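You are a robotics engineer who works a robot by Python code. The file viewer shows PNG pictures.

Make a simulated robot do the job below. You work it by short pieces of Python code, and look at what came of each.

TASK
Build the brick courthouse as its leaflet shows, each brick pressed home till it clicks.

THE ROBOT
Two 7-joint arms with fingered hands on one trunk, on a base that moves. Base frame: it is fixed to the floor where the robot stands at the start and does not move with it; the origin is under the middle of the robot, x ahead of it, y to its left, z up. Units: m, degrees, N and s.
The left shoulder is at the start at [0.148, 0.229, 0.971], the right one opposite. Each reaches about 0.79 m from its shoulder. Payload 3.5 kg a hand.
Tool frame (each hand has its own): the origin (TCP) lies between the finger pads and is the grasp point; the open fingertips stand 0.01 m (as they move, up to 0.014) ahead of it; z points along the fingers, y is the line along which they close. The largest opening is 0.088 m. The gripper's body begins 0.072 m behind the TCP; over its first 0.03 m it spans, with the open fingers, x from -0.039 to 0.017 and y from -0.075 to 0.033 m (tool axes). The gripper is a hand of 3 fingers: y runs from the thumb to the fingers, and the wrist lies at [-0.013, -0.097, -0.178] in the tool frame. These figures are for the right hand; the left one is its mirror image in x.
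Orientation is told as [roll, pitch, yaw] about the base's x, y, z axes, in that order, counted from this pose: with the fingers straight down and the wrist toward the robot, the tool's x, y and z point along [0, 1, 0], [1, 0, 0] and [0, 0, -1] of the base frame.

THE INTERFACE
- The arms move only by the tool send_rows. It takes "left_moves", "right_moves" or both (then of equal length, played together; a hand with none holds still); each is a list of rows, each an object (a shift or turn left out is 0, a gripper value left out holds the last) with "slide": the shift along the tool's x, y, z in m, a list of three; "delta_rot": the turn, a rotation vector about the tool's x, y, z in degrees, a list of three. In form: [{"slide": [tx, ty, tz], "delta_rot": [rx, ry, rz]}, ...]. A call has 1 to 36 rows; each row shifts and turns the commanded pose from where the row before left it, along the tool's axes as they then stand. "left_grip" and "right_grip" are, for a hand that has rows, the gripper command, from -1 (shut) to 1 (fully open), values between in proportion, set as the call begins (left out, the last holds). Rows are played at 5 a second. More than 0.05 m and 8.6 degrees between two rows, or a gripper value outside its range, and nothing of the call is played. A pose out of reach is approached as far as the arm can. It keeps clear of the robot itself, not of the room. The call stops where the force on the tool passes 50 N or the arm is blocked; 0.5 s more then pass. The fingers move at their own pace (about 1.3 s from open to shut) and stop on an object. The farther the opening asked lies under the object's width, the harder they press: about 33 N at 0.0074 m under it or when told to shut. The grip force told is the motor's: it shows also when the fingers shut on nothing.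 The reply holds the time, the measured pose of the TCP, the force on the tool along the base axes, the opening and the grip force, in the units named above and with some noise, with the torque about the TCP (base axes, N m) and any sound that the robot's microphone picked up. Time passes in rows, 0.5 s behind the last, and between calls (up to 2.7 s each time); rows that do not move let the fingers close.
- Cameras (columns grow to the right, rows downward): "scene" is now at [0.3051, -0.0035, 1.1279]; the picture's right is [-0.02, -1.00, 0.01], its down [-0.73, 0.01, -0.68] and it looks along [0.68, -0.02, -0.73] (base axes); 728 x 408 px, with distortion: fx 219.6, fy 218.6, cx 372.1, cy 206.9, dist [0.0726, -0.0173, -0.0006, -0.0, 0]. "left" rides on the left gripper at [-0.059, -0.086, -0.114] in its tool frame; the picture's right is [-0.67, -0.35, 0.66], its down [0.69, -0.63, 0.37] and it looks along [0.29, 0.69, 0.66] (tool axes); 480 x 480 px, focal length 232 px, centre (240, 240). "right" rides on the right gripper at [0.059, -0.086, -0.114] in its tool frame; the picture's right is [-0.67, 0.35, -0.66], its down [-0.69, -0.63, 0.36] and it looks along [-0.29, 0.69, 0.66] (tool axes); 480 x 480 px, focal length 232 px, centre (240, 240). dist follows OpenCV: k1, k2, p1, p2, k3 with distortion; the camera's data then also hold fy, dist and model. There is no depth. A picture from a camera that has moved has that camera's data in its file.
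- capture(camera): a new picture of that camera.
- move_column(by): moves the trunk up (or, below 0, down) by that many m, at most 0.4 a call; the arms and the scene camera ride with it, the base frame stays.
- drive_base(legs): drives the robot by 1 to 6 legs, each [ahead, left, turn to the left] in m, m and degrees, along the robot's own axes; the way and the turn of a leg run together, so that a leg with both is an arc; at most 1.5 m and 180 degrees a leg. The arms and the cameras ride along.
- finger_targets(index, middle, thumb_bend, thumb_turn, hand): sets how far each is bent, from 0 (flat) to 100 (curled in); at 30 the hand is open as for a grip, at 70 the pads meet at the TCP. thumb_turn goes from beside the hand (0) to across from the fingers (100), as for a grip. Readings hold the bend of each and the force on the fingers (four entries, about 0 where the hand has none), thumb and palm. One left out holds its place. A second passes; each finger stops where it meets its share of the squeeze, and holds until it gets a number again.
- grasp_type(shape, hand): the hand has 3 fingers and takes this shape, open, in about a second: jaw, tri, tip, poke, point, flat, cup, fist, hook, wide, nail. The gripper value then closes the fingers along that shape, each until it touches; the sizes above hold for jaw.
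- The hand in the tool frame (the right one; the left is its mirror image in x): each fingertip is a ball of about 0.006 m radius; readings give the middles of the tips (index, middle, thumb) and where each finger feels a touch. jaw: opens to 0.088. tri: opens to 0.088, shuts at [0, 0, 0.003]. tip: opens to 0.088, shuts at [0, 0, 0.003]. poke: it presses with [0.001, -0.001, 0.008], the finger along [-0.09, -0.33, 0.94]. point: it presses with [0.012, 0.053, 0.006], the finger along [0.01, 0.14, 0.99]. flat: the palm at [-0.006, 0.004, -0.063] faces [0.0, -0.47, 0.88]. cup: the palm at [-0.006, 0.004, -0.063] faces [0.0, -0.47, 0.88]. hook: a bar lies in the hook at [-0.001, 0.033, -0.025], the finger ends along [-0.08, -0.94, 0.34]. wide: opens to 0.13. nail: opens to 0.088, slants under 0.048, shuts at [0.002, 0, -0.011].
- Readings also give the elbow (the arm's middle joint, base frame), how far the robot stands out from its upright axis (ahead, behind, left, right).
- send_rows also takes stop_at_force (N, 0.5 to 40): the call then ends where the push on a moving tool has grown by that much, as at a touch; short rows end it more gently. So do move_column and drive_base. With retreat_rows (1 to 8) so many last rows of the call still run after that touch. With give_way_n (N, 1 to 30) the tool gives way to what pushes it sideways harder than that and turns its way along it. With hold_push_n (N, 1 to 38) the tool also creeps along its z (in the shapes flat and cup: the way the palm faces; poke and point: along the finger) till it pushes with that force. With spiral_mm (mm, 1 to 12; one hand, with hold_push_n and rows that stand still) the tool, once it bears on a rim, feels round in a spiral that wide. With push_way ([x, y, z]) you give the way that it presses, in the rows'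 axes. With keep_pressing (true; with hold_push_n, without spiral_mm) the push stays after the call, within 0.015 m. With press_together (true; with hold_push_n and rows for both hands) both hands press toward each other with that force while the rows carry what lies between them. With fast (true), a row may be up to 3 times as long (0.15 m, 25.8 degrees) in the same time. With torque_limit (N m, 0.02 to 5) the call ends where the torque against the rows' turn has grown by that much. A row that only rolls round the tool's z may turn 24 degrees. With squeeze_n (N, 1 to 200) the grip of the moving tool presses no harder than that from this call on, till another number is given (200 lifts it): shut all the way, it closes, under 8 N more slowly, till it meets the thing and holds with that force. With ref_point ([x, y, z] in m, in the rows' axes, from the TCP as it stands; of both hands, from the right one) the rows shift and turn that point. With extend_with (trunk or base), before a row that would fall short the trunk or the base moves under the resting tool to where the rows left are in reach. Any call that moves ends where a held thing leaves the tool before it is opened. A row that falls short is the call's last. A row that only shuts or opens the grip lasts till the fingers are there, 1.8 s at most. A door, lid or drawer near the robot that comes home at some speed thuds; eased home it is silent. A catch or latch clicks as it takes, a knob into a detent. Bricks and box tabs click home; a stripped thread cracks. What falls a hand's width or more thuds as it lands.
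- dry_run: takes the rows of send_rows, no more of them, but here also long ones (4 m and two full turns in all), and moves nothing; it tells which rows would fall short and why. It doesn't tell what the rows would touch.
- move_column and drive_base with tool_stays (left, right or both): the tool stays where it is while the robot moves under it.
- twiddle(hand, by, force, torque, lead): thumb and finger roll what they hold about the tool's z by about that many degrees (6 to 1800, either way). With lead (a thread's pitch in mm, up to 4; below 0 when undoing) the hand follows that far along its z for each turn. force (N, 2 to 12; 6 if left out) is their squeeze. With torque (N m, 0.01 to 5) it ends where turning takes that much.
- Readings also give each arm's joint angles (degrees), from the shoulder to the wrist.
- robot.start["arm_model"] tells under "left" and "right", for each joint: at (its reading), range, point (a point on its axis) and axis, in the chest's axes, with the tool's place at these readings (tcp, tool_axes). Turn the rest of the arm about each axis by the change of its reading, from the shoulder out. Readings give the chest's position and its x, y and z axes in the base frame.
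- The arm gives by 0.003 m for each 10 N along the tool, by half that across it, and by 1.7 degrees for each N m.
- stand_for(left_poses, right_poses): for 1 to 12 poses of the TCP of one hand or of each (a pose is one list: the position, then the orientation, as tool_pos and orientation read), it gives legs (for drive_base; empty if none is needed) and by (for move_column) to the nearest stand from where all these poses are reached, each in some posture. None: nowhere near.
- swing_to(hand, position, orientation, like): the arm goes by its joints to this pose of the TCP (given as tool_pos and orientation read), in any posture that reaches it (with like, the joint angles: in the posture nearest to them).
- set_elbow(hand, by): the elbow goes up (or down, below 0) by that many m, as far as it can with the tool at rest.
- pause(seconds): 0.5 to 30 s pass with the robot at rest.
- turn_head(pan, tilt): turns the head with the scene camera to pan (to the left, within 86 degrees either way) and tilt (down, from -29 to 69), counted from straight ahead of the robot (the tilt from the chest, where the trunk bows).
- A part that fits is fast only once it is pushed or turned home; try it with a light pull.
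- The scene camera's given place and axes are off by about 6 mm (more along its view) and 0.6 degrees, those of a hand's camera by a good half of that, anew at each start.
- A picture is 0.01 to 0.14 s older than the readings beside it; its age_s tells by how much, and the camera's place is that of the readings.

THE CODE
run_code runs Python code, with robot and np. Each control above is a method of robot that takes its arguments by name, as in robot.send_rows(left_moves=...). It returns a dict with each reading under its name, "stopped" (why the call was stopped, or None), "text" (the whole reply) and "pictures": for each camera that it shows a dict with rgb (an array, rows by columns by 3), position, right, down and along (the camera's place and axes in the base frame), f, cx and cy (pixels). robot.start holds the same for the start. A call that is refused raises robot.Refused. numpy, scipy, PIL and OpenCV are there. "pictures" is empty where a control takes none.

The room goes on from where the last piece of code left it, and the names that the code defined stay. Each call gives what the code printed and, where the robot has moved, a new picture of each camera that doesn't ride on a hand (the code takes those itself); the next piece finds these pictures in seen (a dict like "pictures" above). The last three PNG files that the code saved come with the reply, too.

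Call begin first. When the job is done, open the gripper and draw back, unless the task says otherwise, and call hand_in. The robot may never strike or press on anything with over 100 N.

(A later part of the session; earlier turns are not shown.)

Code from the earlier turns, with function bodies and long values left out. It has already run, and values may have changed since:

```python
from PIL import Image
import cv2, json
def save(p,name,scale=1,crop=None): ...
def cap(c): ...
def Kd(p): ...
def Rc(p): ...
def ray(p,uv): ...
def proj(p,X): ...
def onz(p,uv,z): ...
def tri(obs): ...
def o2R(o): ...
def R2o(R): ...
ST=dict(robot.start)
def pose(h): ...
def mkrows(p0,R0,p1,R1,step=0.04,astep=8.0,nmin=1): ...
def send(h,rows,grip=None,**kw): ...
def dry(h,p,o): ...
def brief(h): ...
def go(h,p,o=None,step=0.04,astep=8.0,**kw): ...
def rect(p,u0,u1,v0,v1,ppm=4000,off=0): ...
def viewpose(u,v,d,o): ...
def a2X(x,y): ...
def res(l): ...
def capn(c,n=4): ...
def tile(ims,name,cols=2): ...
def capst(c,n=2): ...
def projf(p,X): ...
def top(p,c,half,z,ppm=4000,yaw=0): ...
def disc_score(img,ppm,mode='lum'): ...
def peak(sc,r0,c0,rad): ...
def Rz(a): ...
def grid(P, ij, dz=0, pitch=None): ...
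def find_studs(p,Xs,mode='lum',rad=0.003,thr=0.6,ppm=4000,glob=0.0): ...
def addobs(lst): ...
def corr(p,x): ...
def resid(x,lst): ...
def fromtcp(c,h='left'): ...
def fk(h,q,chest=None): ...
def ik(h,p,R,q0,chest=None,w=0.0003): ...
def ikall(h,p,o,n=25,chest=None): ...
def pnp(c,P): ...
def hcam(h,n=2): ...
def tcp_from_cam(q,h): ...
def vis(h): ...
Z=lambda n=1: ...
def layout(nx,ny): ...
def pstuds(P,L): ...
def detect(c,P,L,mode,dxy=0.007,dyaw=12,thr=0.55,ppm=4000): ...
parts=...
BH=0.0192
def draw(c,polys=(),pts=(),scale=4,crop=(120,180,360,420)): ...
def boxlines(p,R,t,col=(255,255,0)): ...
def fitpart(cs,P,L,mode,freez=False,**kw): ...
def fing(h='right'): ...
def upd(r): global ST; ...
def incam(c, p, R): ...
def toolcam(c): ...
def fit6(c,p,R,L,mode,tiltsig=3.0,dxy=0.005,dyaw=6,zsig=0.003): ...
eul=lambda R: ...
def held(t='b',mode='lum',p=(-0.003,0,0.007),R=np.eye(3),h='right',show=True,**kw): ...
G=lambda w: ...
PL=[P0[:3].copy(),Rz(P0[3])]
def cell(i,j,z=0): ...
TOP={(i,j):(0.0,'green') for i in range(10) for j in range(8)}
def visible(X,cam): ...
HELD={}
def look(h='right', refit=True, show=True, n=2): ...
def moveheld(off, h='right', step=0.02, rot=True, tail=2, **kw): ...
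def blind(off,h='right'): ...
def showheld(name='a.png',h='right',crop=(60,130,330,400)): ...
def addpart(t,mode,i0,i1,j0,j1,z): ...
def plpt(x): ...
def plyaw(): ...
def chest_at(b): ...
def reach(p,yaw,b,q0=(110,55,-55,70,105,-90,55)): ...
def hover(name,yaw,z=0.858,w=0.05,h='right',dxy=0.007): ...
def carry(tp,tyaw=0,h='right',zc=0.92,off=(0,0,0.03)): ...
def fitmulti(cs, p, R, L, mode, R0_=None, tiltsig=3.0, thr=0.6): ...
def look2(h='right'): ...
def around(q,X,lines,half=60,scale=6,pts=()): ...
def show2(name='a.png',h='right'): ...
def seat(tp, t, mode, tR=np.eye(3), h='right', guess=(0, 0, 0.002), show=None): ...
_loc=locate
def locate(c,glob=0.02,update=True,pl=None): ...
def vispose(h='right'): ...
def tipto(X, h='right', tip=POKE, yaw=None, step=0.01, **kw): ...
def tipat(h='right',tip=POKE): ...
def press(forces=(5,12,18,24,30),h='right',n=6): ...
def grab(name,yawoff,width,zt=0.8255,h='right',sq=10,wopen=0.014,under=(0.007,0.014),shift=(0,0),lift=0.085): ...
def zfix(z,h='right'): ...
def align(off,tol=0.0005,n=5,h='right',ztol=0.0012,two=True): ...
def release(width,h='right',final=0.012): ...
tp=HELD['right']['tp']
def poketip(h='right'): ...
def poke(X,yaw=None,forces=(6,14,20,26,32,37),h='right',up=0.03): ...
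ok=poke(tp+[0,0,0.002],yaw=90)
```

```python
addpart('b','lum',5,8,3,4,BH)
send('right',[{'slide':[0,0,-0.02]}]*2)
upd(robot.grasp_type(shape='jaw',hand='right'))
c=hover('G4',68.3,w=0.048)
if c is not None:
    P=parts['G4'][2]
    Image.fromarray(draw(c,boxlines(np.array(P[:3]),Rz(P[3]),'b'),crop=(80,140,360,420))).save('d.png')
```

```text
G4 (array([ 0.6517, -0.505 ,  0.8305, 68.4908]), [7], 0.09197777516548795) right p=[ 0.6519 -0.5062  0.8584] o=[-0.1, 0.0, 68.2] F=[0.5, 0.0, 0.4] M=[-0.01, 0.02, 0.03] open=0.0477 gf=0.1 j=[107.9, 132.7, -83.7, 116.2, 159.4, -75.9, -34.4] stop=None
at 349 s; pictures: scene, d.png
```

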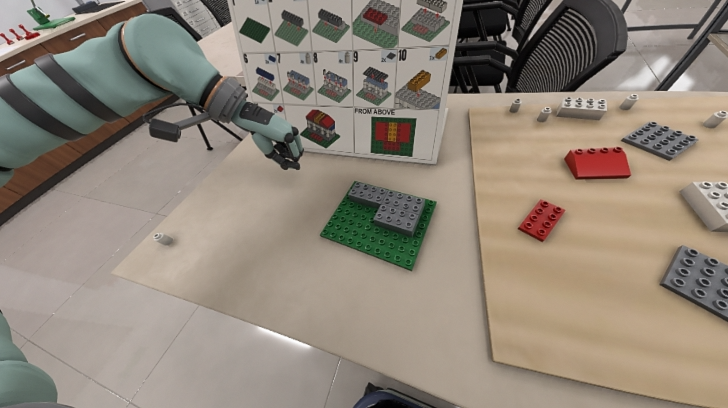

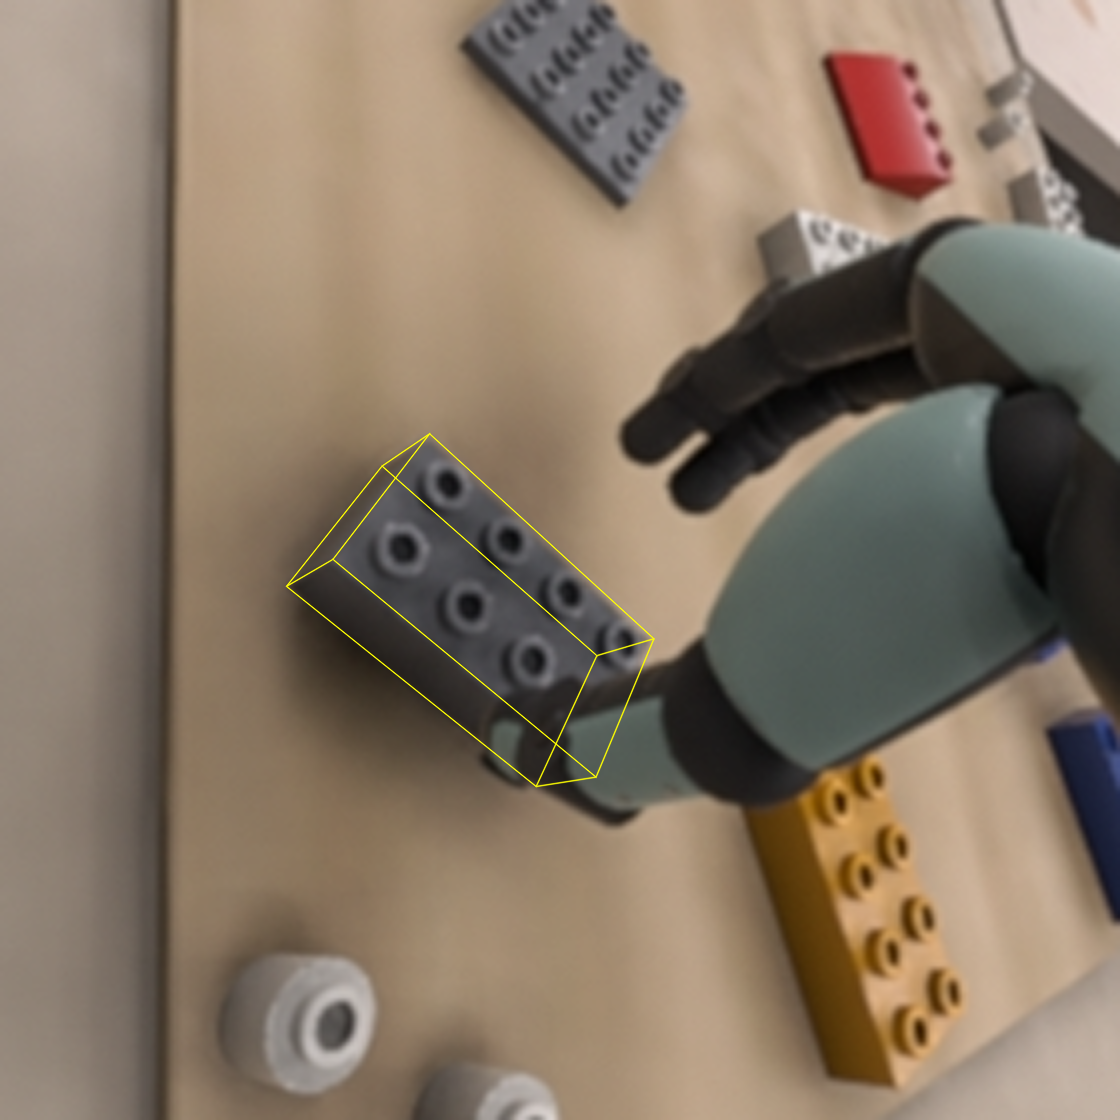

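```python
c=grab('G4',0,0.0318,zt=0.8262,sq=6,wopen=0.012,under=(0.005,0.009),shift=(0,-0.006),lift=0)
H=HELD['right']
for k in range(3):
    upd(robot.pause(seconds=2));r,c=held('b','lum',H['p'],H['R'])
Image.fromarray(draw(c,boxlines(r[0],r[1],'b'),crop=(80,140,360,420))).save('d.png')
```

```text
fit (array([ 0.6521, -0.5046,  0.8305, 68.477 ]), [7], 0.09221704436186028) [ 0.6579 -0.5066  0.8443]
fit (array([ 0.6528, -0.5047,  0.8305, 68.6764]), [6], 0.13588857805463822) [ 0.6589 -0.507   0.8285]
before closing [-1.3272  5.9122  4.1702] [-0.2  -0.4   0.18]
right p=[ 0.6589 -0.5056  0.8263] o=[0.2, 0.4, 68.5] F=[0.6, -0.5, 0.1] M=[0.02, 0.03, -0.01] open=0.0279 gf=5.5 j=[109.5, 130.6, -91.1, 116.3, 155.4, -70.6, -38.8] stop=None
held (array([-0.001 ,  0.007 ,  0.0053]), array([ 0.38, -0.26,  1.6 ]), 6, 0.11) open 0.0279 gf 6.2 ff=[4.6, 1.9, 0.0, 0.1, 6.4, 0.1] tips=[[0.0055, 0.0181, 0.0037], [-0.01, 0.02, 0.0028], [0.0001, -0.0205, 0.002]] touch=[[0.0044, 0.0154, 0.0025], [-0.0092, 0.0149, 0.0027], [0.0007, -0.0171, 0.0023]]
held (array([-0.0009,  0.007 ,  0.0053]), array([ 0.42, -0.42,  1.68]), 6, 0.1) open 0.0279 gf 6.7 ff=[4.5, 1.9, 0.0, 0.0, 6.3, 0.0] tips=[[0.0055, 0.0181, 0.0037], [-0.01, 0.02, 0.0028], [0.0001, -0.0205, 0.002]] touch=[[0.0054, 0.0158, 0.0017], [-0.0091, 0.0147, 0.0034], [-0.0007, -0.0171, 0.0018]]
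held (array([-0.0008,  0.0069,  0.0052]), array([-0.72,  0.1 ,  2.11]), 6, 0.07) open 0.0277 gf 6.2 ff=[4.0, 2.1, 0.0, 0.0, 6.1, 0.0] tips=[[0.0054, 0.0189, 0.0046], [-0.01, 0.02, 0.0028], [0.0001, -0.0205, 0.002]] touch=[[0.0048, 0.0149, 0.0049], [-0.0094, 0.0163, 0.0023], [0.0002, -0.016, 0.0017]]
held (array([-0.0008,  0.0069,  0.0052]), array([-0.73,  0.1 ,  2.09]), 6, 0.08) open 0.0277 gf 5.7 ff=[4.1, 2.0, 0.0, 0.0, 6.1, 0.1] tips=[[0.0054, 0.0189, 0.0046], [-0.01, 0.02, 0.0028], [0.0001, -0.0205, 0.002]] touch=[[0.0049, 0.0149, 0.0039], [-0.0083, 0.0164, 0.0028], [-0.0002, -0.0163, 0.0023]]
at 365 s; pictures: scene, d.png
```

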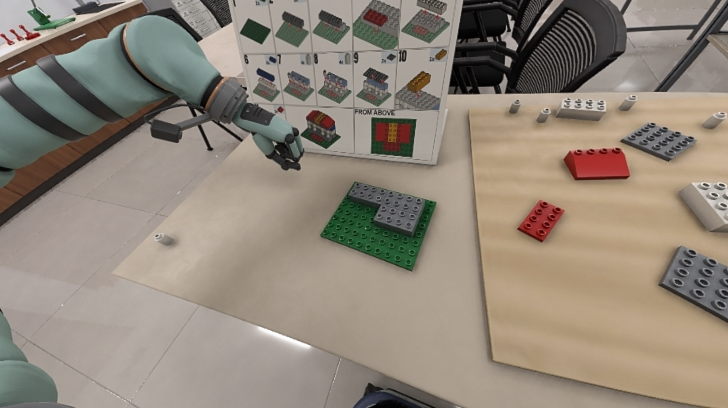

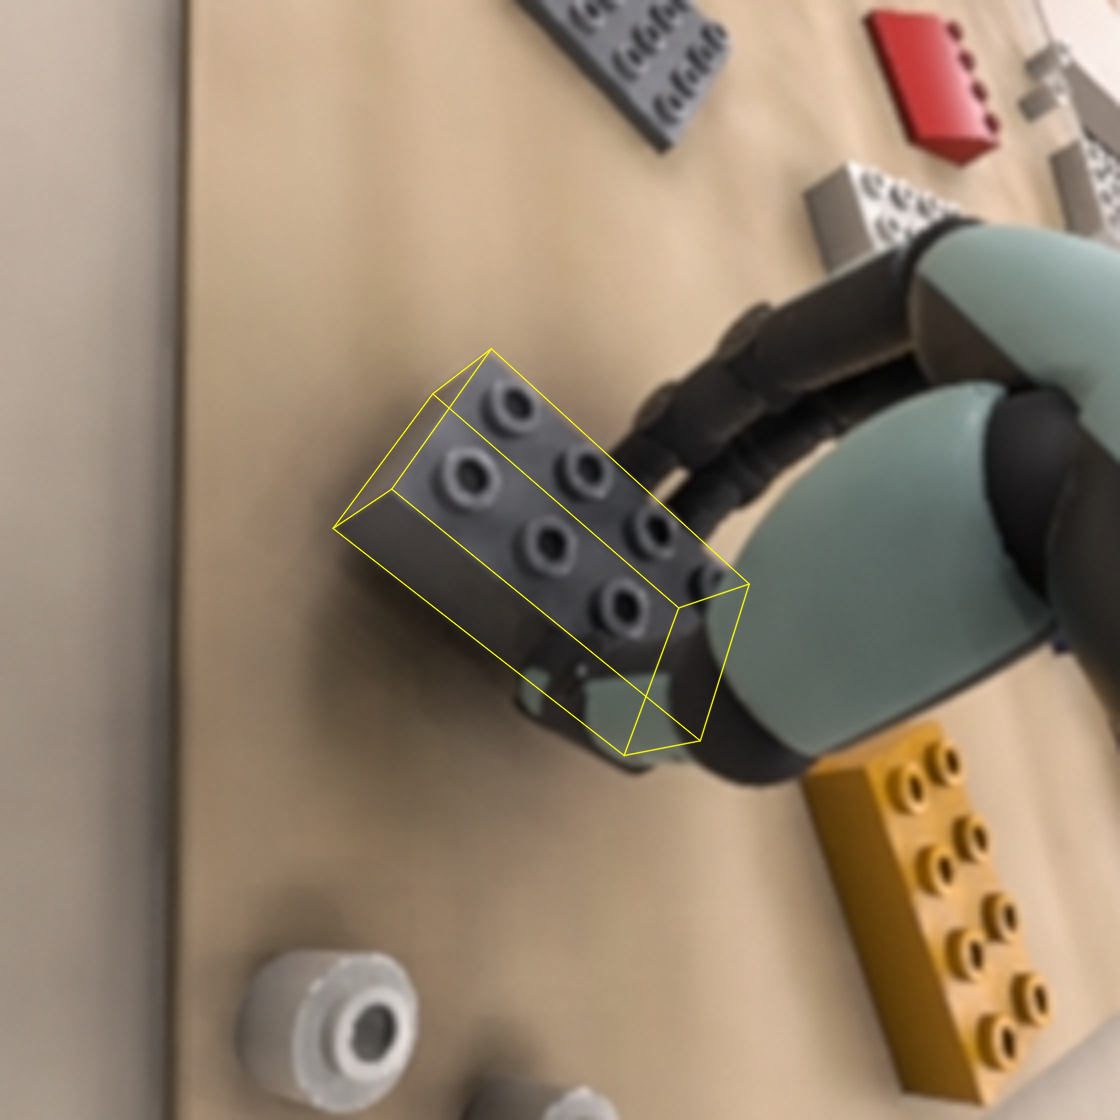

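```python
H['p'],H['R']=r[:2]
send('right',[{'slide':[0,0,-0.015]}]*5)
if carry(cell(2.5,3.5,BH),0,off=(-0.002,0.002,0.035)):
    look2();moveheld([-0.0015,0.0015,0.024],step=0.006);look2()
    moveheld([-0.001,0.001,0.016],step=0.003,stop_at_force=2);look2();print(brief('right'),fing());show2('b.png')
```

```text
right p=[0.5854 0.0654 0.8585] o=[0.9, 0.4, 2.3] F=[-0.4, -0.6, -0.4] M=[0.0, 0.01, -0.01] open=0.0257 gf=6.1 j=[146.0, 16.3, -88.0, 90.2, 119.7, -108.0, 149.1] stop=None
err mm [ 0.3  1.6 34. ] deg [-1.49  1.49  1.16] | hand [-0.8  6.6  4.6] [-2.23  1.12  3.39] n=6 e=0.13 | plate [0.5867 0.0386 0.8099] [ 0.18 -0.02  4.54] n=39 e=0.26
  two views: err mm [-0.1  1.8 34.6] deg [-1.93  1.07  1.06] n=[6, 8] e=0.23 (left plate n=44 e=0.33)
err mm [-1.4  1.8 24.3] deg [ 2.05 -0.66 -1.1 ] | hand [-0.1  6.7  4.5] [-0.93  0.01  1.84] n=6 e=0.07 | plate [0.5873 0.0396 0.8114] [-0.19  0.18  4.44] n=43 e=0.29
  two views: err mm [-1.7  1.9 24.8] deg [ 1.71 -0.46 -1.36] n=[6, 8] e=0.20 (left plate n=44 e=0.26)
err mm [-1.4  0.9 16.4] deg [ 0.41 -1.    0.23] | hand [-0.2  6.7  4.6] [-0.68 -0.02  1.97] n=6 e=0.07 | plate [0.5866 0.0378 0.8097] [-0.12  0.34  4.53] n=40 e=0.28
  two views: err mm [-1.7  1.  16.8] deg [ 0.01 -0.73  0.03] n=[6, 7] e=0.18 (left plate n=44 e=0.29)
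right p=[0.5833 0.0639 0.8405] o=[1.0, -0.6, 2.8] F=[0.0, -1.1, -0.3] M=[0.01, 0.02, 0.0] open=0.0277 gf=6.2 j=[144.9, 15.6, -89.4, 92.3, 116.7, -106.6, 151.1] stop=None ff=[4.4, 1.8, 0.1, 0.1, 6.2, 0.0] tips=[[0.0047, 0.0194, 0.0031], [-0.01, 0.02, 0.0028], [-0.0002, -0.0213, 0.0019]] touch=[[0.0049, 0.0148, 0.0038], [-0.0096, 0.0161, 0.0031], [0.0002, -0.0154, 0.0025]]
at 375 s; pictures: scene, b.png
```

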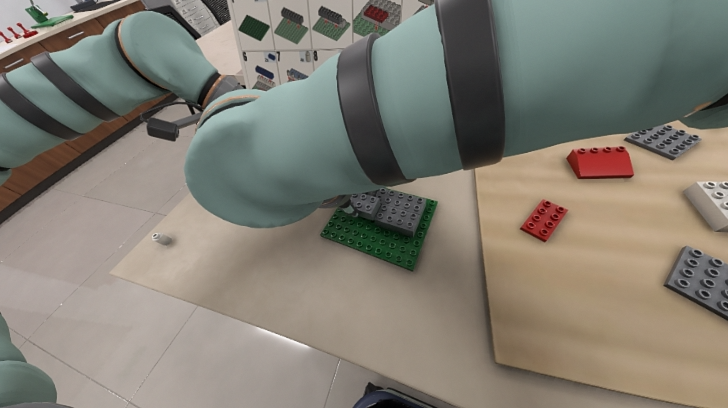

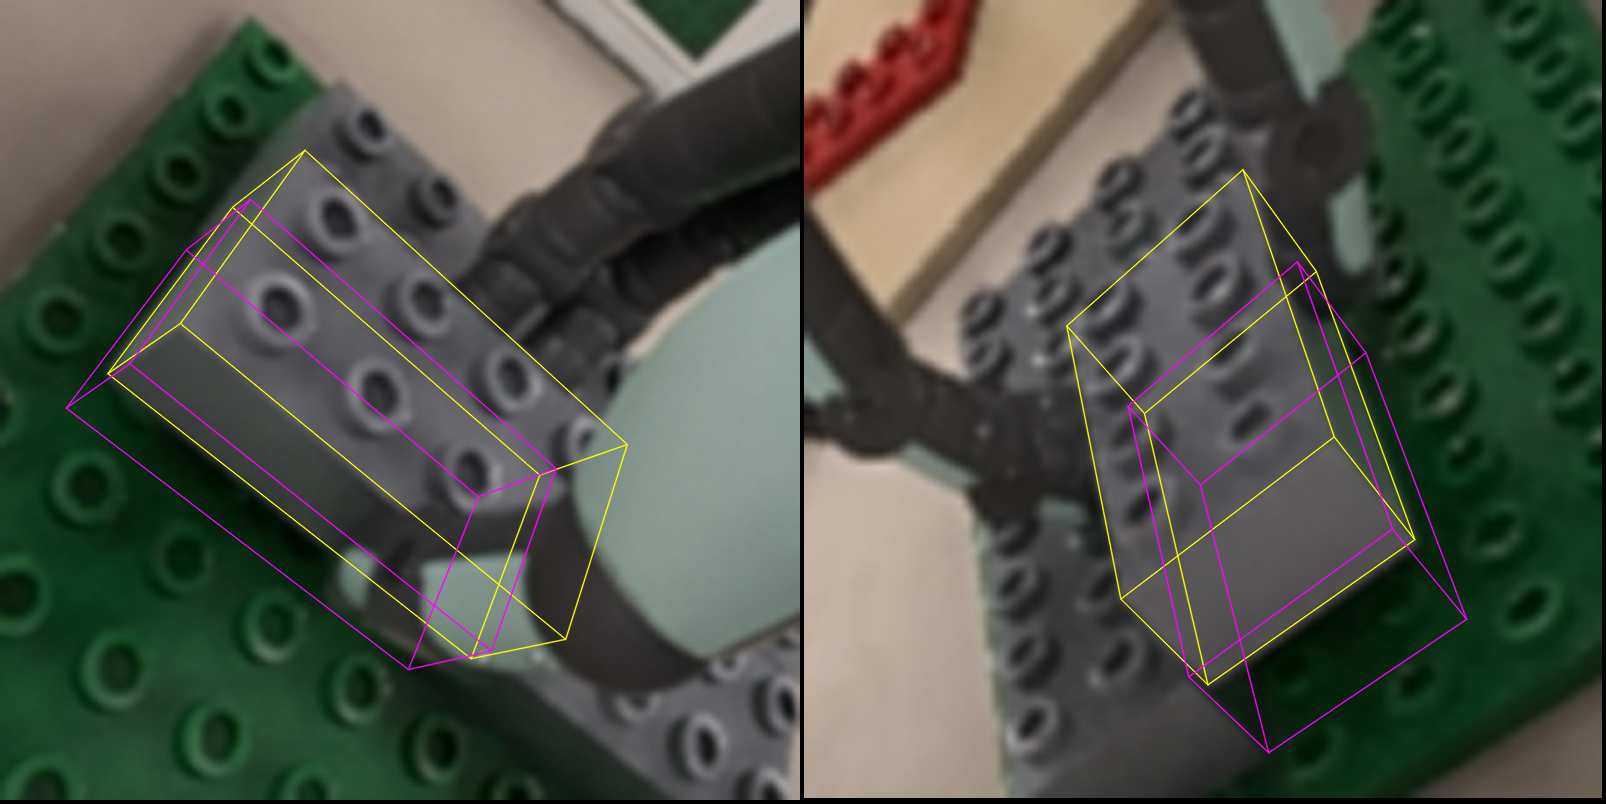

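```python
moveheld([-0.0008,0.0007,0.0145],rot=False,step=0.002);look2()
r=send('right',[{'slide':[0,0,0.0005]}]*12,stop_at_force=1.5);print(brief('right'),fing());e,a=look2()
send('right',[{'slide':[0,0,-0.0012]}]+Z(2));e,a=look2()
tp=H['tp']
if e[2]<0.015 and abs(e[0])<0.0025 and abs(e[1])<0.0025:
    send('right',Z(3),grip=G(0.0345));print(brief('right'),fing())
    send('right',[{'slide':[0,0,-0.005]}]*3+Z(1))
    e,a,qs=seat(tp,'b','lum',guess=(-0.001,0.001,0.0035),show='c.png')
```

```text
err mm [-0.5  1.2 13.5] deg [ 0.56 -1.02  0.5 ] | hand [-0.3  6.7  4.7] [-0.54 -0.13  2.12] n=6 e=0.10 | plate [0.5868 0.0369 0.8098] [-0.13  0.25  4.42] n=40 e=0.26
  two views: err mm [-0.9  1.3 14.1] deg [ 0.07 -0.96  0.24] n=[6, 8] e=0.17 (left plate n=48 e=0.27)
   >> stopped in row 8 (right hand): the force on the tool changed by as much as was asked; the commanded pose now lies on the row's line, as far along as the tool got
right p=[0.5843 0.0655 0.8366] o=[1.0, -0.6, 2.8] F=[0.3, -0.3, -0.4] M=[0.01, -0.01, 0.01] open=0.0275 gf=6.3 j=[144.5, 15.5, -89.8, 92.3, 116.1, -106.2, 151.2] stop=stopped in row 8 (right hand): the force on the tool changed by as much as was asked; the commanded pose now lies on the row's line, as far along as the tool got ff=[4.6, 1.9, 0.0, 0.1, 6.3, 0.0] tips=[[0.0047, 0.0194, 0.0031], [-0.01, 0.02, 0.0028], [-0.0002, -0.0213, 0.0019]] touch=[[0.0051, 0.0154, 0.0029], [-0.0083, 0.016, 0.0034], [0.0005, -0.0161, 0.0024]]
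err mm [-2.2  1.2 12.3] deg [-0.03 -1.34  0.48] | hand [-0.6  6.9  4.8] [-1.06 -0.23  1.84] n=6 e=0.11 | plate [0.5877 0.0392 0.8101] [-0.06  0.48  4.16] n=43 e=0.31
  two views: err mm [-2.3  1.3 12.5] deg [-0.21 -1.25  0.44] n=[6, 8] e=0.22 (left plate n=49 e=0.26)
err mm [-3.   1.3 12.6] deg [ 0.35 -1.47  0.66] | hand [-0.6  6.9  4.9] [-0.73 -0.39  1.98] n=6 e=0.11 | plate [0.5876 0.0381 0.8105] [-0.1   0.45  4.11] n=45 e=0.29
  two views: err mm [-3.2  1.4 12.9] deg [-0.23 -1.12  0.38] n=[6, 8] e=0.28 (left plate n=46 e=0.24)
at 378 s; pictures: scene
```

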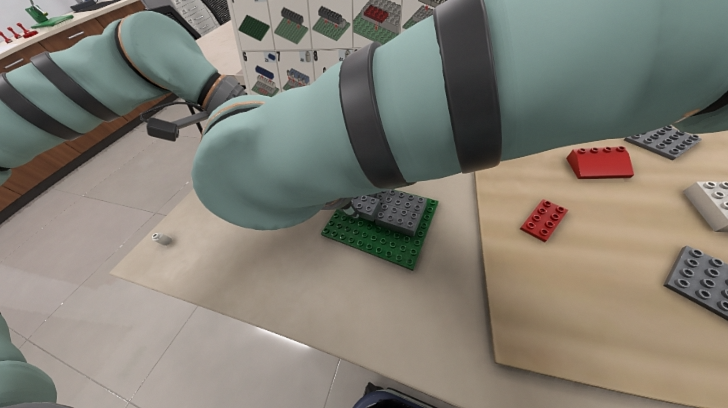

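```python
moveheld([-0.003,0.001,0.0148],rot=False,step=0.002);look2()
moveheld([-0.0008,0.0007,0.0145],rot=False,step=0.002);e,a=look2()
if e[2]<0.016 and abs(e[0])<0.002 and abs(e[1])<0.002:
    send('right',Z(3),grip=G(0.0345));print(brief('right'),fing())
    send('right',[{'slide':[0,0,-0.005]}]*3+Z(1))
    e,a,qs=seat(tp,'b','lum',guess=(-0.001,0.001,0.0035),show='c.png')
```

```text
err mm [-2.9  0.3 15.2] deg [ 0.46 -1.25  0.65] | hand [-0.5  6.8  4.8] [-0.73 -0.4   1.96] n=6 e=0.12 | plate [0.5882 0.0379 0.8097] [-0.21  0.21  4.09] n=41 e=0.30
  two views: err mm [-3.1  0.4 15.7] deg [-0.21 -0.63  0.59] n=[5, 7] e=0.18 (left plate n=43 e=0.27)
err mm [-0.5  0.7 14.5] deg [ 0.36 -1.31  0.57] | hand [-0.5  6.8  4.8] [-0.82 -0.33  1.91] n=6 e=0.14 | plate [0.5896 0.0373 0.8104] [-0.2   0.34  4.13] n=37 e=0.27
  two views: err mm [-0.7  0.8 14.8] deg [-0.09 -1.21  0.48] n=[6, 8] e=0.16 (left plate n=46 e=0.29)
right p=[0.5878 0.0633 0.839 ] o=[1.0, -0.6, 2.8] F=[-0.3, -0.3, -0.6] M=[0.02, 0.03, 0.02] open=0.0336 gf=0.0 j=[144.5, 15.7, -89.7, 92.2, 116.1, -106.2, 150.8] stop=None ff=[0.0, 0.0, 0.1, 0.0, 0.1, 0.0] tips=[[0.005, 0.0215, 0.0027], [-0.0089, 0.0228, 0.0029], [-0.0002, -0.0237, 0.0031]] touch=None
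  seat: err mm [-2.8  1.4  4.2] deg [-0.27 -0.51 -0.67] n=[7, 8] e=0.17 plate [0.5913 0.0382 0.8104] 3.45
at 383 s; pictures: scene, c.png
```

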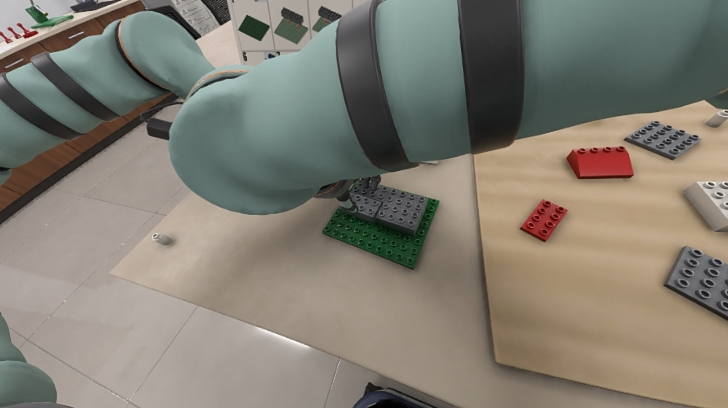

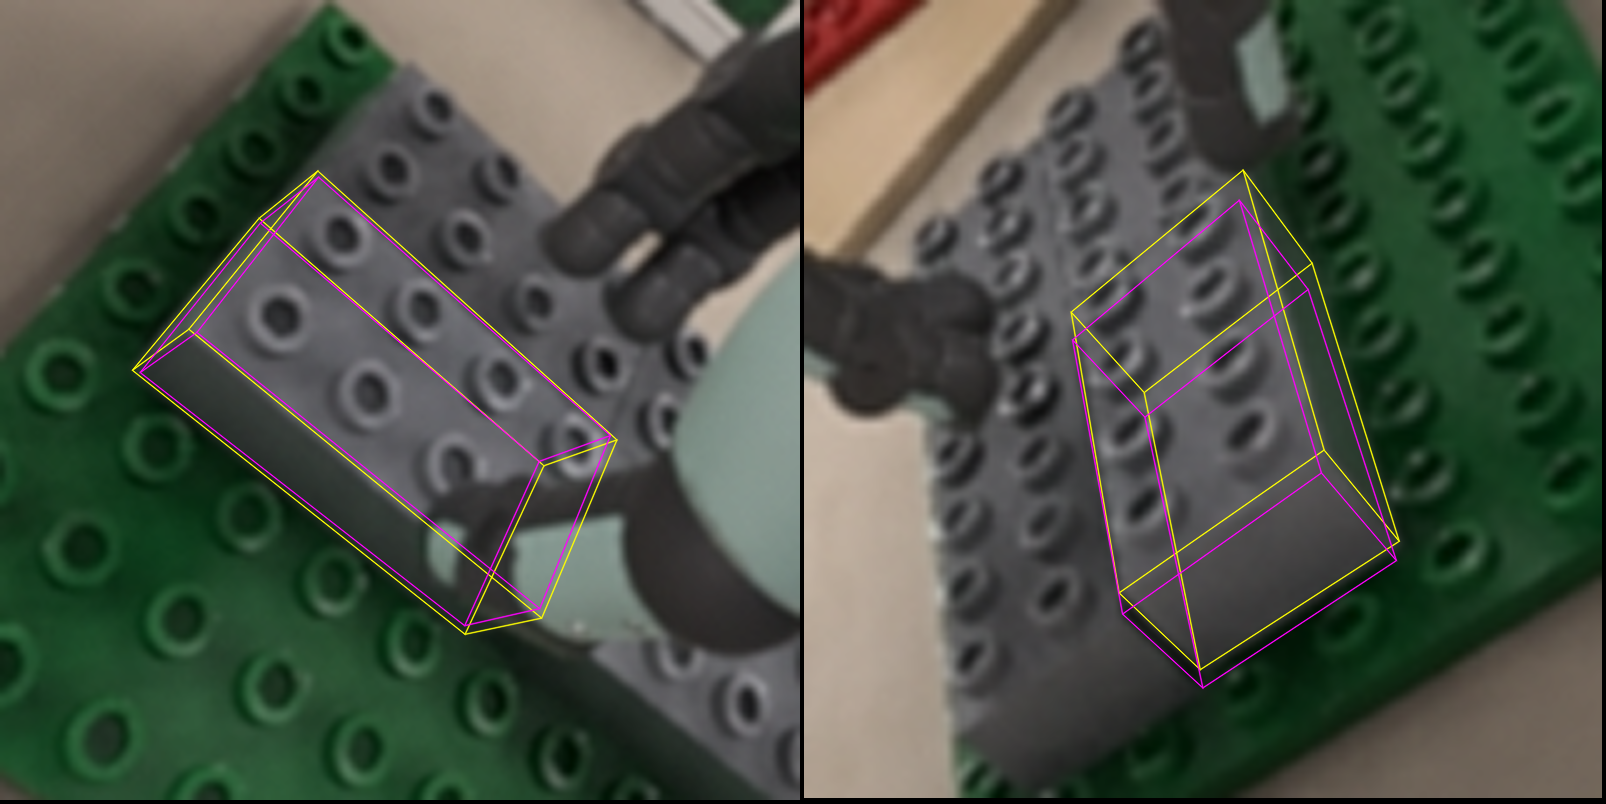

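```python
def ball(h='right'): return np.array(ST[h+'_fingertips'][0])
def nudge(start,end,yaw,h='right',zup=0.045):
    if ST[h+'_shape']!='poke': upd(robot.grasp_type(shape='poke',hand=h))
    start=np.array(start);b=ball(h)
    tipto([start[0],start[1],zup],h,b,yaw=yaw,step=0.02);tipto(start+[0,0,0.012],h,b,yaw=yaw)
    tipto(start,h,b,step=0.003,stop_at_force=3);print('at',((tipat(h,b)-start)*1000).round(1))
    r=tipto(end,h,b,step=0.0008);print('end',((tipat(h,b)-end)*1000).round(1),ST[h+'_ft_force'],ST[h+'_finger forces'])
    d=start-end;tipto(end+d/np.linalg.norm(d)*0.004,h,b,step=0.002)
    send(h,[{'slide':[0,0,-0.008]}]*4+Z(1))
send('right',[{'slide':[0,0,-0.01]}])
nudge(tp+[-0.003,0.032+0.011,-0.007],tp+[-0.003,0.032+0.0045,-0.007],0)
e,a,qs=seat(tp,'b','lum',guess=(-0.002,0.0,0.004))
nudge(tp+[-0.016-0.012,0,-0.007],tp+[-0.016-0.0045,0,-0.007],85)
e,a,qs=seat(tp,'b','lum',guess=(0,0.0,0.004),show='c.png')
```

```text
>> right hand out of reach, approached as far as the arm can: row 2 (row 2: the arm would meet the robot's body; short by 0.007 m and 0.0 degrees)
   >> right hand out of reach, approached as far as the arm can: row 1 (row 1: the arm would meet the robot's body; short by 0.007 m and 0.0 degrees)
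   >> right hand out of reach, approached as far as the arm can: row 11 (row 11: the arm would meet the robot's body; short by 0.003 m and 0.0 degrees)
at [  0.6 -16.2  25.5]
Traceback (most recent call last):
  File "code66", line 12, in <module>
    nudge(tp+[-0.003,0.032+0.011,-0.007],tp+[-0.003,0.032+0.0045,-0.007],0)
    ~~~~~^^^^^^^^^^^^^^^^^^^^^^^^^^^^^^^^^^^^^^^^^^^^^^^^^^^^^^^^^^^^^^^^^^
  File "code66", line 8, in nudge
    r=tipto(end,h,b,step=0.0008);print('end',((tipat(h,b)-end)*1000).round(1),ST[h+'_ft_force'],ST[h+'_finger forces'])
  File "code53", line 9, in tipto
    return send(h,mkrows(c['tp'],c['R'],p1,R,step)+Z(2),**kw)
  File "code3", line 22, in send
    return upd(robot.send_rows(**a,**kw))
               ~~~~~~~~~~~~~~~^^^^^^^^^^
Refused: the rows must be a list of 1 to 36 entries
at 389 s; pictures: scene
```

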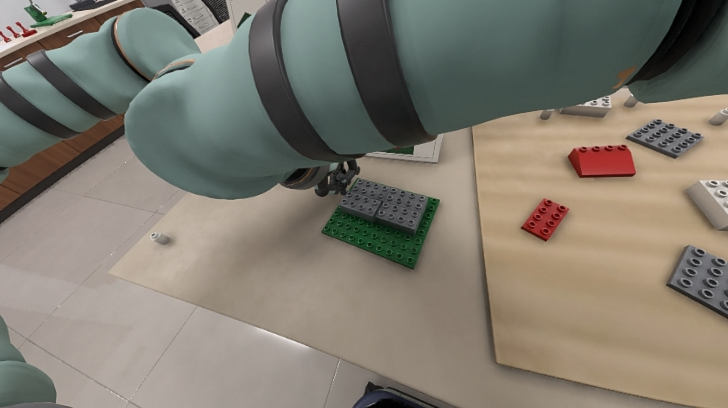

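```python
print(brief('right'),ST['right_elbow'])
X=plpt(tp+[-0.003,0.043,0.02])
for yaw in(3,25,45,70):print(yaw,dry('right',X,[0,0,yaw]).split('\n')[0])
go('left',[0.59,0.27,0.87],[0,0,-65])
print('left moved')
for yaw in(3,25,45,70):print(yaw,dry('right',X,[0,0,yaw]).split('\n')[0])
```

```text
right p=[0.5823 0.0941 0.852 ] o=[0.6, 0.3, 3.2] F=[0.5, 0.4, 0.1] M=[-0.01, 0.0, 0.0] open=0.0 gf=0.1 j=[151.1, 10.7, -94.0, 82.5, 121.1, -99.5, 142.4] stop=None [0.5393, -0.2013, 1.1049]
3 right hand would fall short: row 1 (row 1: the arm would meet the robot's body; short by 0.018 m and 1.0 degrees; the last pose is in reach with the trunk moved by 0.05 m; with extend_with the robot looks for a place from which the rows are in reach)
25 every row is in reach
45 every row is in reach
70 every row is in reach
left moved
3 right hand would fall short: row 1 (row 1: the arm would meet the robot's body; short by 0.018 m and 1.0 degrees; the last pose is in reach with the trunk moved by 0.05 m; with extend_with the robot looks for a place from which the rows are in reach)
25 every row is in reach
45 every row is in reach
70 every row is in reach
at 390 s; pictures: scene
```

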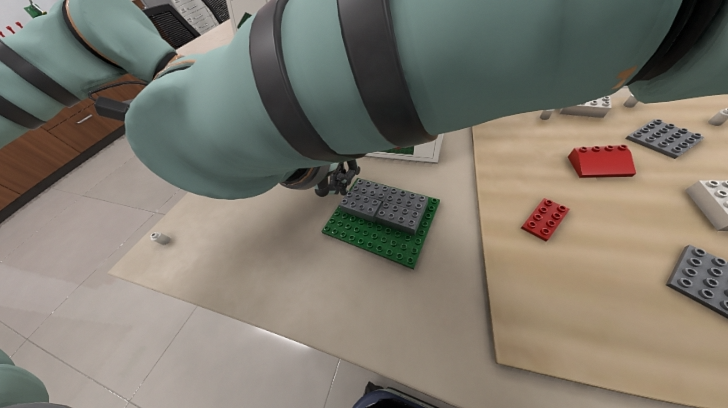

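```python
p,_=pose('right');go('right',p+[0,-0.01,0.01],[0,0,28])
go('left',[0.60,0.225,0.85],[0,0,-65])
for pan,tilt in((20,0),(50,10),(20,20)):
    upd(robot.turn_head(pan=pan,tilt=tilt))
    print(pan,tilt,[dry('right',plpt(x),[0,0,3]).split('\n')[0][:110] for x in([0,0.075,0.04],[0,0.04,0.11])])
```

```text
20 0 ["right hand would fall short: row 4 (row 4: the arm would meet the robot's body; short by 0.008 m and 6.0 degre", 'every row is in reach']
50 10 ["right hand would fall short: row 4 (row 4: the arm would meet the robot's body; short by 0.008 m and 6.0 degre", 'every row is in reach']
20 20 ["right hand would fall short: row 4 (row 4: the arm would meet the robot's body; short by 0.008 m and 6.0 degre", 'every row is in reach']
at 396 s; pictures: scene
```

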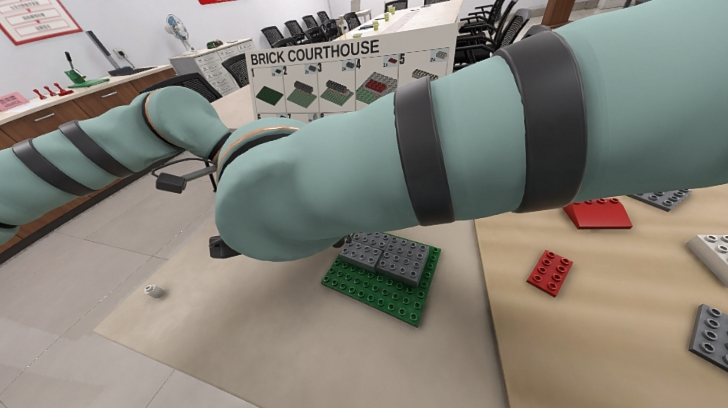

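```python
upd(robot.turn_head(pan=20,tilt=30))
def send(h,rows,grip=None,**kw):
    a={h+'_moves':rows}
    if grip is not None:a[h+'_grip']=grip
    r=upd(robot.send_rows(**a,**kw))
    if 'out of reach' in r['text']: raise RuntimeError('out of reach: '+brief(h))
    return r
nudge(tp+[-0.003,0.032+0.011,-0.007],tp+[-0.003,0.032+0.0045,-0.007],28)
e,a,qs=seat(tp,'b','lum',guess=(-0.002,0.0,0.004))
nudge(tp+[-0.016-0.012,0,-0.007],tp+[-0.016-0.0045,0,-0.007],95)
e,a,qs=seat(tp,'b','lum',guess=(0,0.0,0.004),show='c.png')
```

```text
at [ -0.9 -15.2  -0.2]
end [ 1.2  1.7 -0.4] [1.0, 0.3, 0.8] [0.1, 0.0, 0.1, 0.0, 0.0, 0.0]
  seat: err mm [-3.1  1.5  4.3] deg [ 0.05 -0.41 -0.72] n=[8, 5] e=0.13 plate [0.5909 0.0363 0.8105] 3.29
at [ 0.7 -0.5  0.2]
end [-0.6  0.4  0.3] [-1.7, 0.0, 0.6] [0.4, 0.0, 0.0, 0.0, 0.0, 0.1]
  seat: err mm [0.4 1.8 4. ] deg [ 0.06  0.34 -0.18] n=[4, 8] e=0.22 plate [0.5898 0.0385 0.8112] 3.33
at 415 s; pictures: scene, c.png
```

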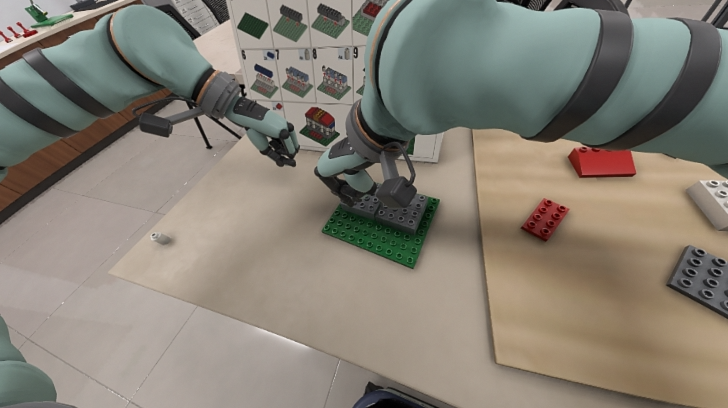

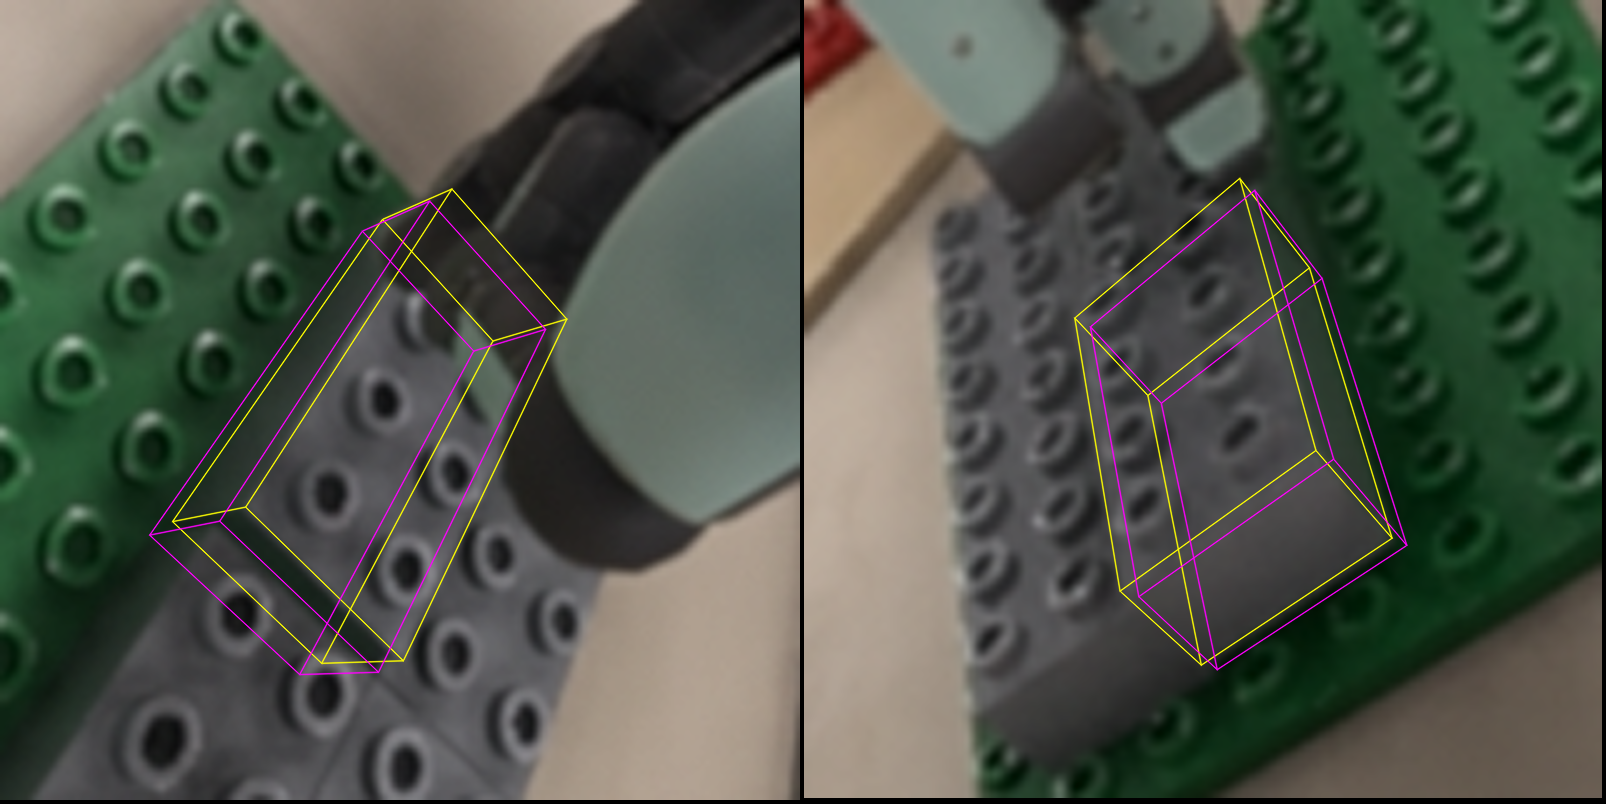

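```python
def locate(c,glob=0.02,update=True,pl=None,lam=3.0):
    p,R=pl or PL;q=incam(c,p,R);groups={};ppm=2000;n=int(glob*ppm)
    for k,v in TOP.items():
        if v is None:continue
        X=cell(*k,v[0])
        if visible(X,q['position']):groups.setdefault(v,[]).append(X)
    acc=0
    for v,Xs in groups.items():
        img,X=top(q,(0,0),(0.07+glob+0.005,0.085+glob+0.005),v[0],ppm);sc=np.clip((disc_score(img,ppm,v[1])-0.55)/0.3,0,1)
        sc=cv2.GaussianBlur(cv2.dilate(sc,np.ones((5,5),np.uint8)),(0,0),1.0)
        for x in Xs:
            a=int(round((X[0,0,0]-x[0])*ppm));b=int(round((X[0,0,1]-x[1])*ppm));acc=acc+sc[a-n:a+n+1,b-n:b+n+1]
    yy,xx=np.mgrid[-n:n+1,-n:n+1];acc=acc-lam*(xx**2+yy**2)/(0.016*ppm)**2
    i,j=np.unravel_index(acc.argmax(),acc.shape);off=-np.array([i-n,j-n,0])/ppm
    if np.linalg.norm(off)>0.0075:print('   !! plate found',(off*1000).round(),'mm from where expected')
    return _loc(c,0.002,update,(p+R@off,R))
nudge(tp+[-0.001,0.032+0.011,-0.007],tp+[-0.001,0.032+0.0045,-0.007],30)
e,a,qs=seat(tp,'b','lum',guess=(0,0.0,0.004),show='c.png')
```

```text
at [ 0.7 -1.2  0. ]
end [-0.9  1.   0.3] [0.1, 1.0, -0.6] [0.3, 0.1, 0.0, 0.0, 0.0, 0.0]
  seat: err mm [ 0.1 -0.   3.7] deg [-0.02  0.29 -0.1 ] n=[8, 7] e=0.25 plate [0.5908 0.0366 0.8099] 3.28
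at 424 s; pictures: scene, c.png
```

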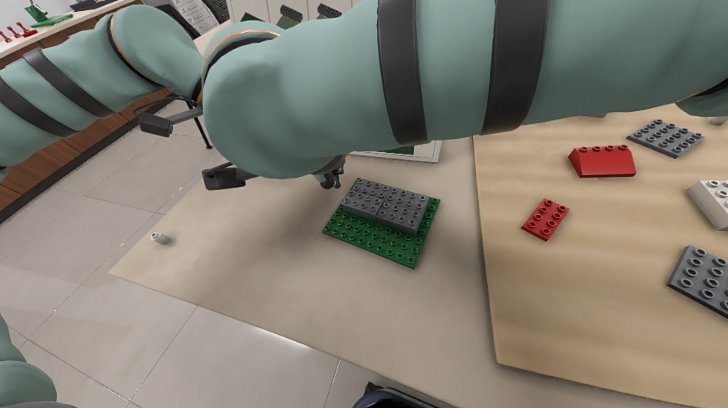

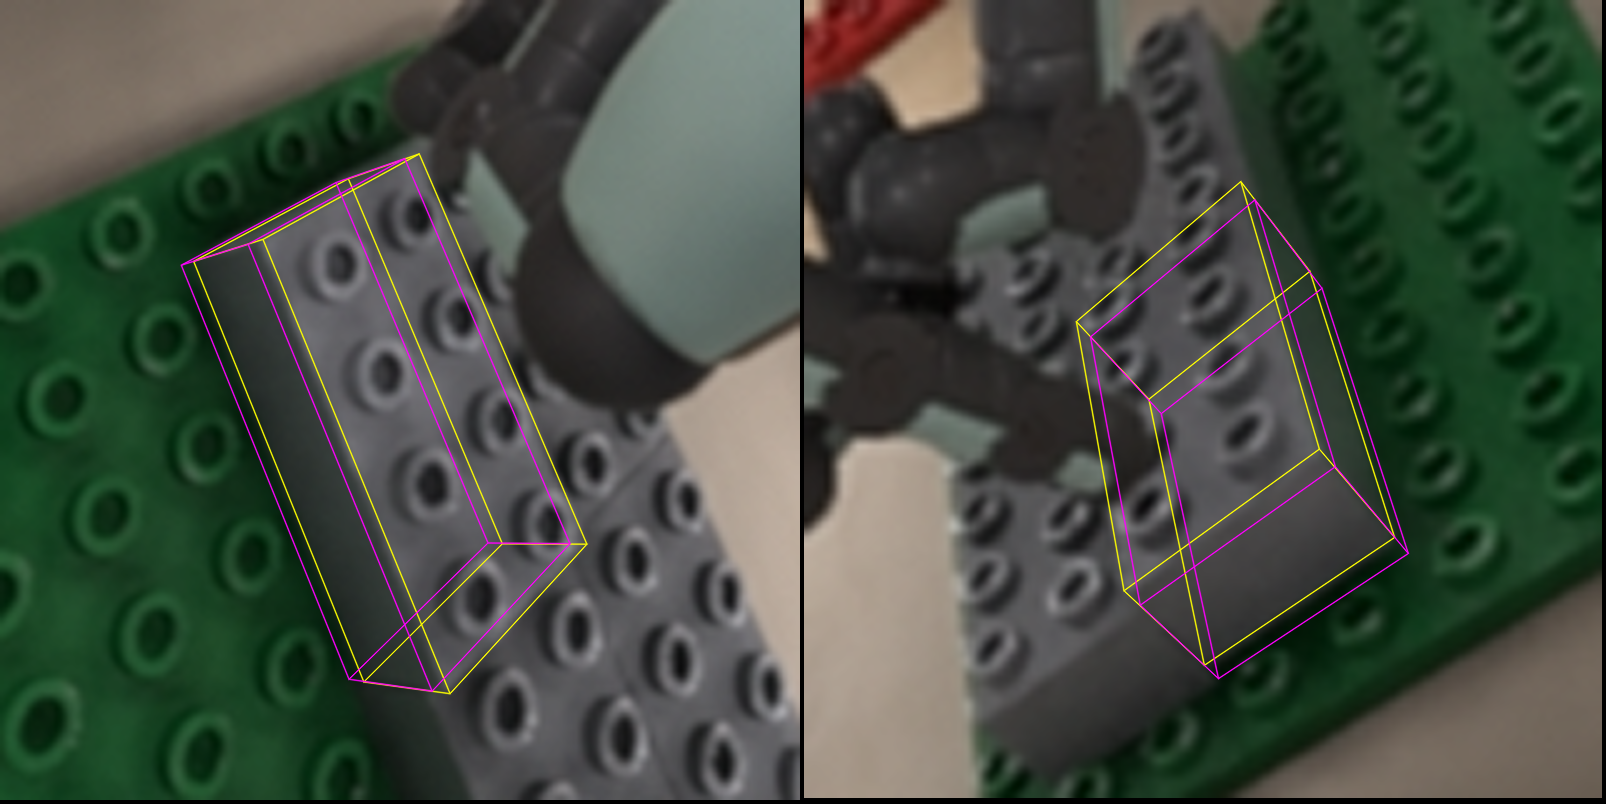

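```python
ok=poke(tp+[0,0,0.003],yaw=45);e,a,qs=seat(tp,'b','lum',guess=(0,0,0.0005),show='c.png')
```

```text
over [0.9 0.7 2.7]
6 [0.5923, 0.0677, 0.8382] [-0.5, 0.6, 4.9] [5.1, 0.0, 0.0, 0.0, 0.1, 0.1] [[0.0037, 0.0026, 0.0083], None, None]
14 [0.593, 0.067, 0.8363] [1.1, 0.9, 12.6] [12.6, 0.0, 0.0, 0.0, 0.1, 0.0] [[0.0042, 0.0023, 0.0079], None, None]
20 [0.5928, 0.0668, 0.8361] [-0.4, 0.1, 19.8] [20.1, 0.1, 0.0, 0.0, 0.0, 0.0] [[0.0039, 0.0019, 0.008], None, None]
   >> heard: click
26 [0.5927, 0.068, 0.8344] [1.3, 0.0, 28.0] [27.2, 0.0, 0.0, 0.1, 0.1, 0.0] [[0.0039, 0.0014, 0.009], None, None]
click [ 1.  -0.2 -5.8]
  seat: err mm [-0.   0.1 -0.1] deg [-0.18  0.17 -0.04] n=[8, 7] e=0.14 plate [0.5939 0.0402 0.81  ] 1.99
at 435 s; pictures: scene, c.png
```

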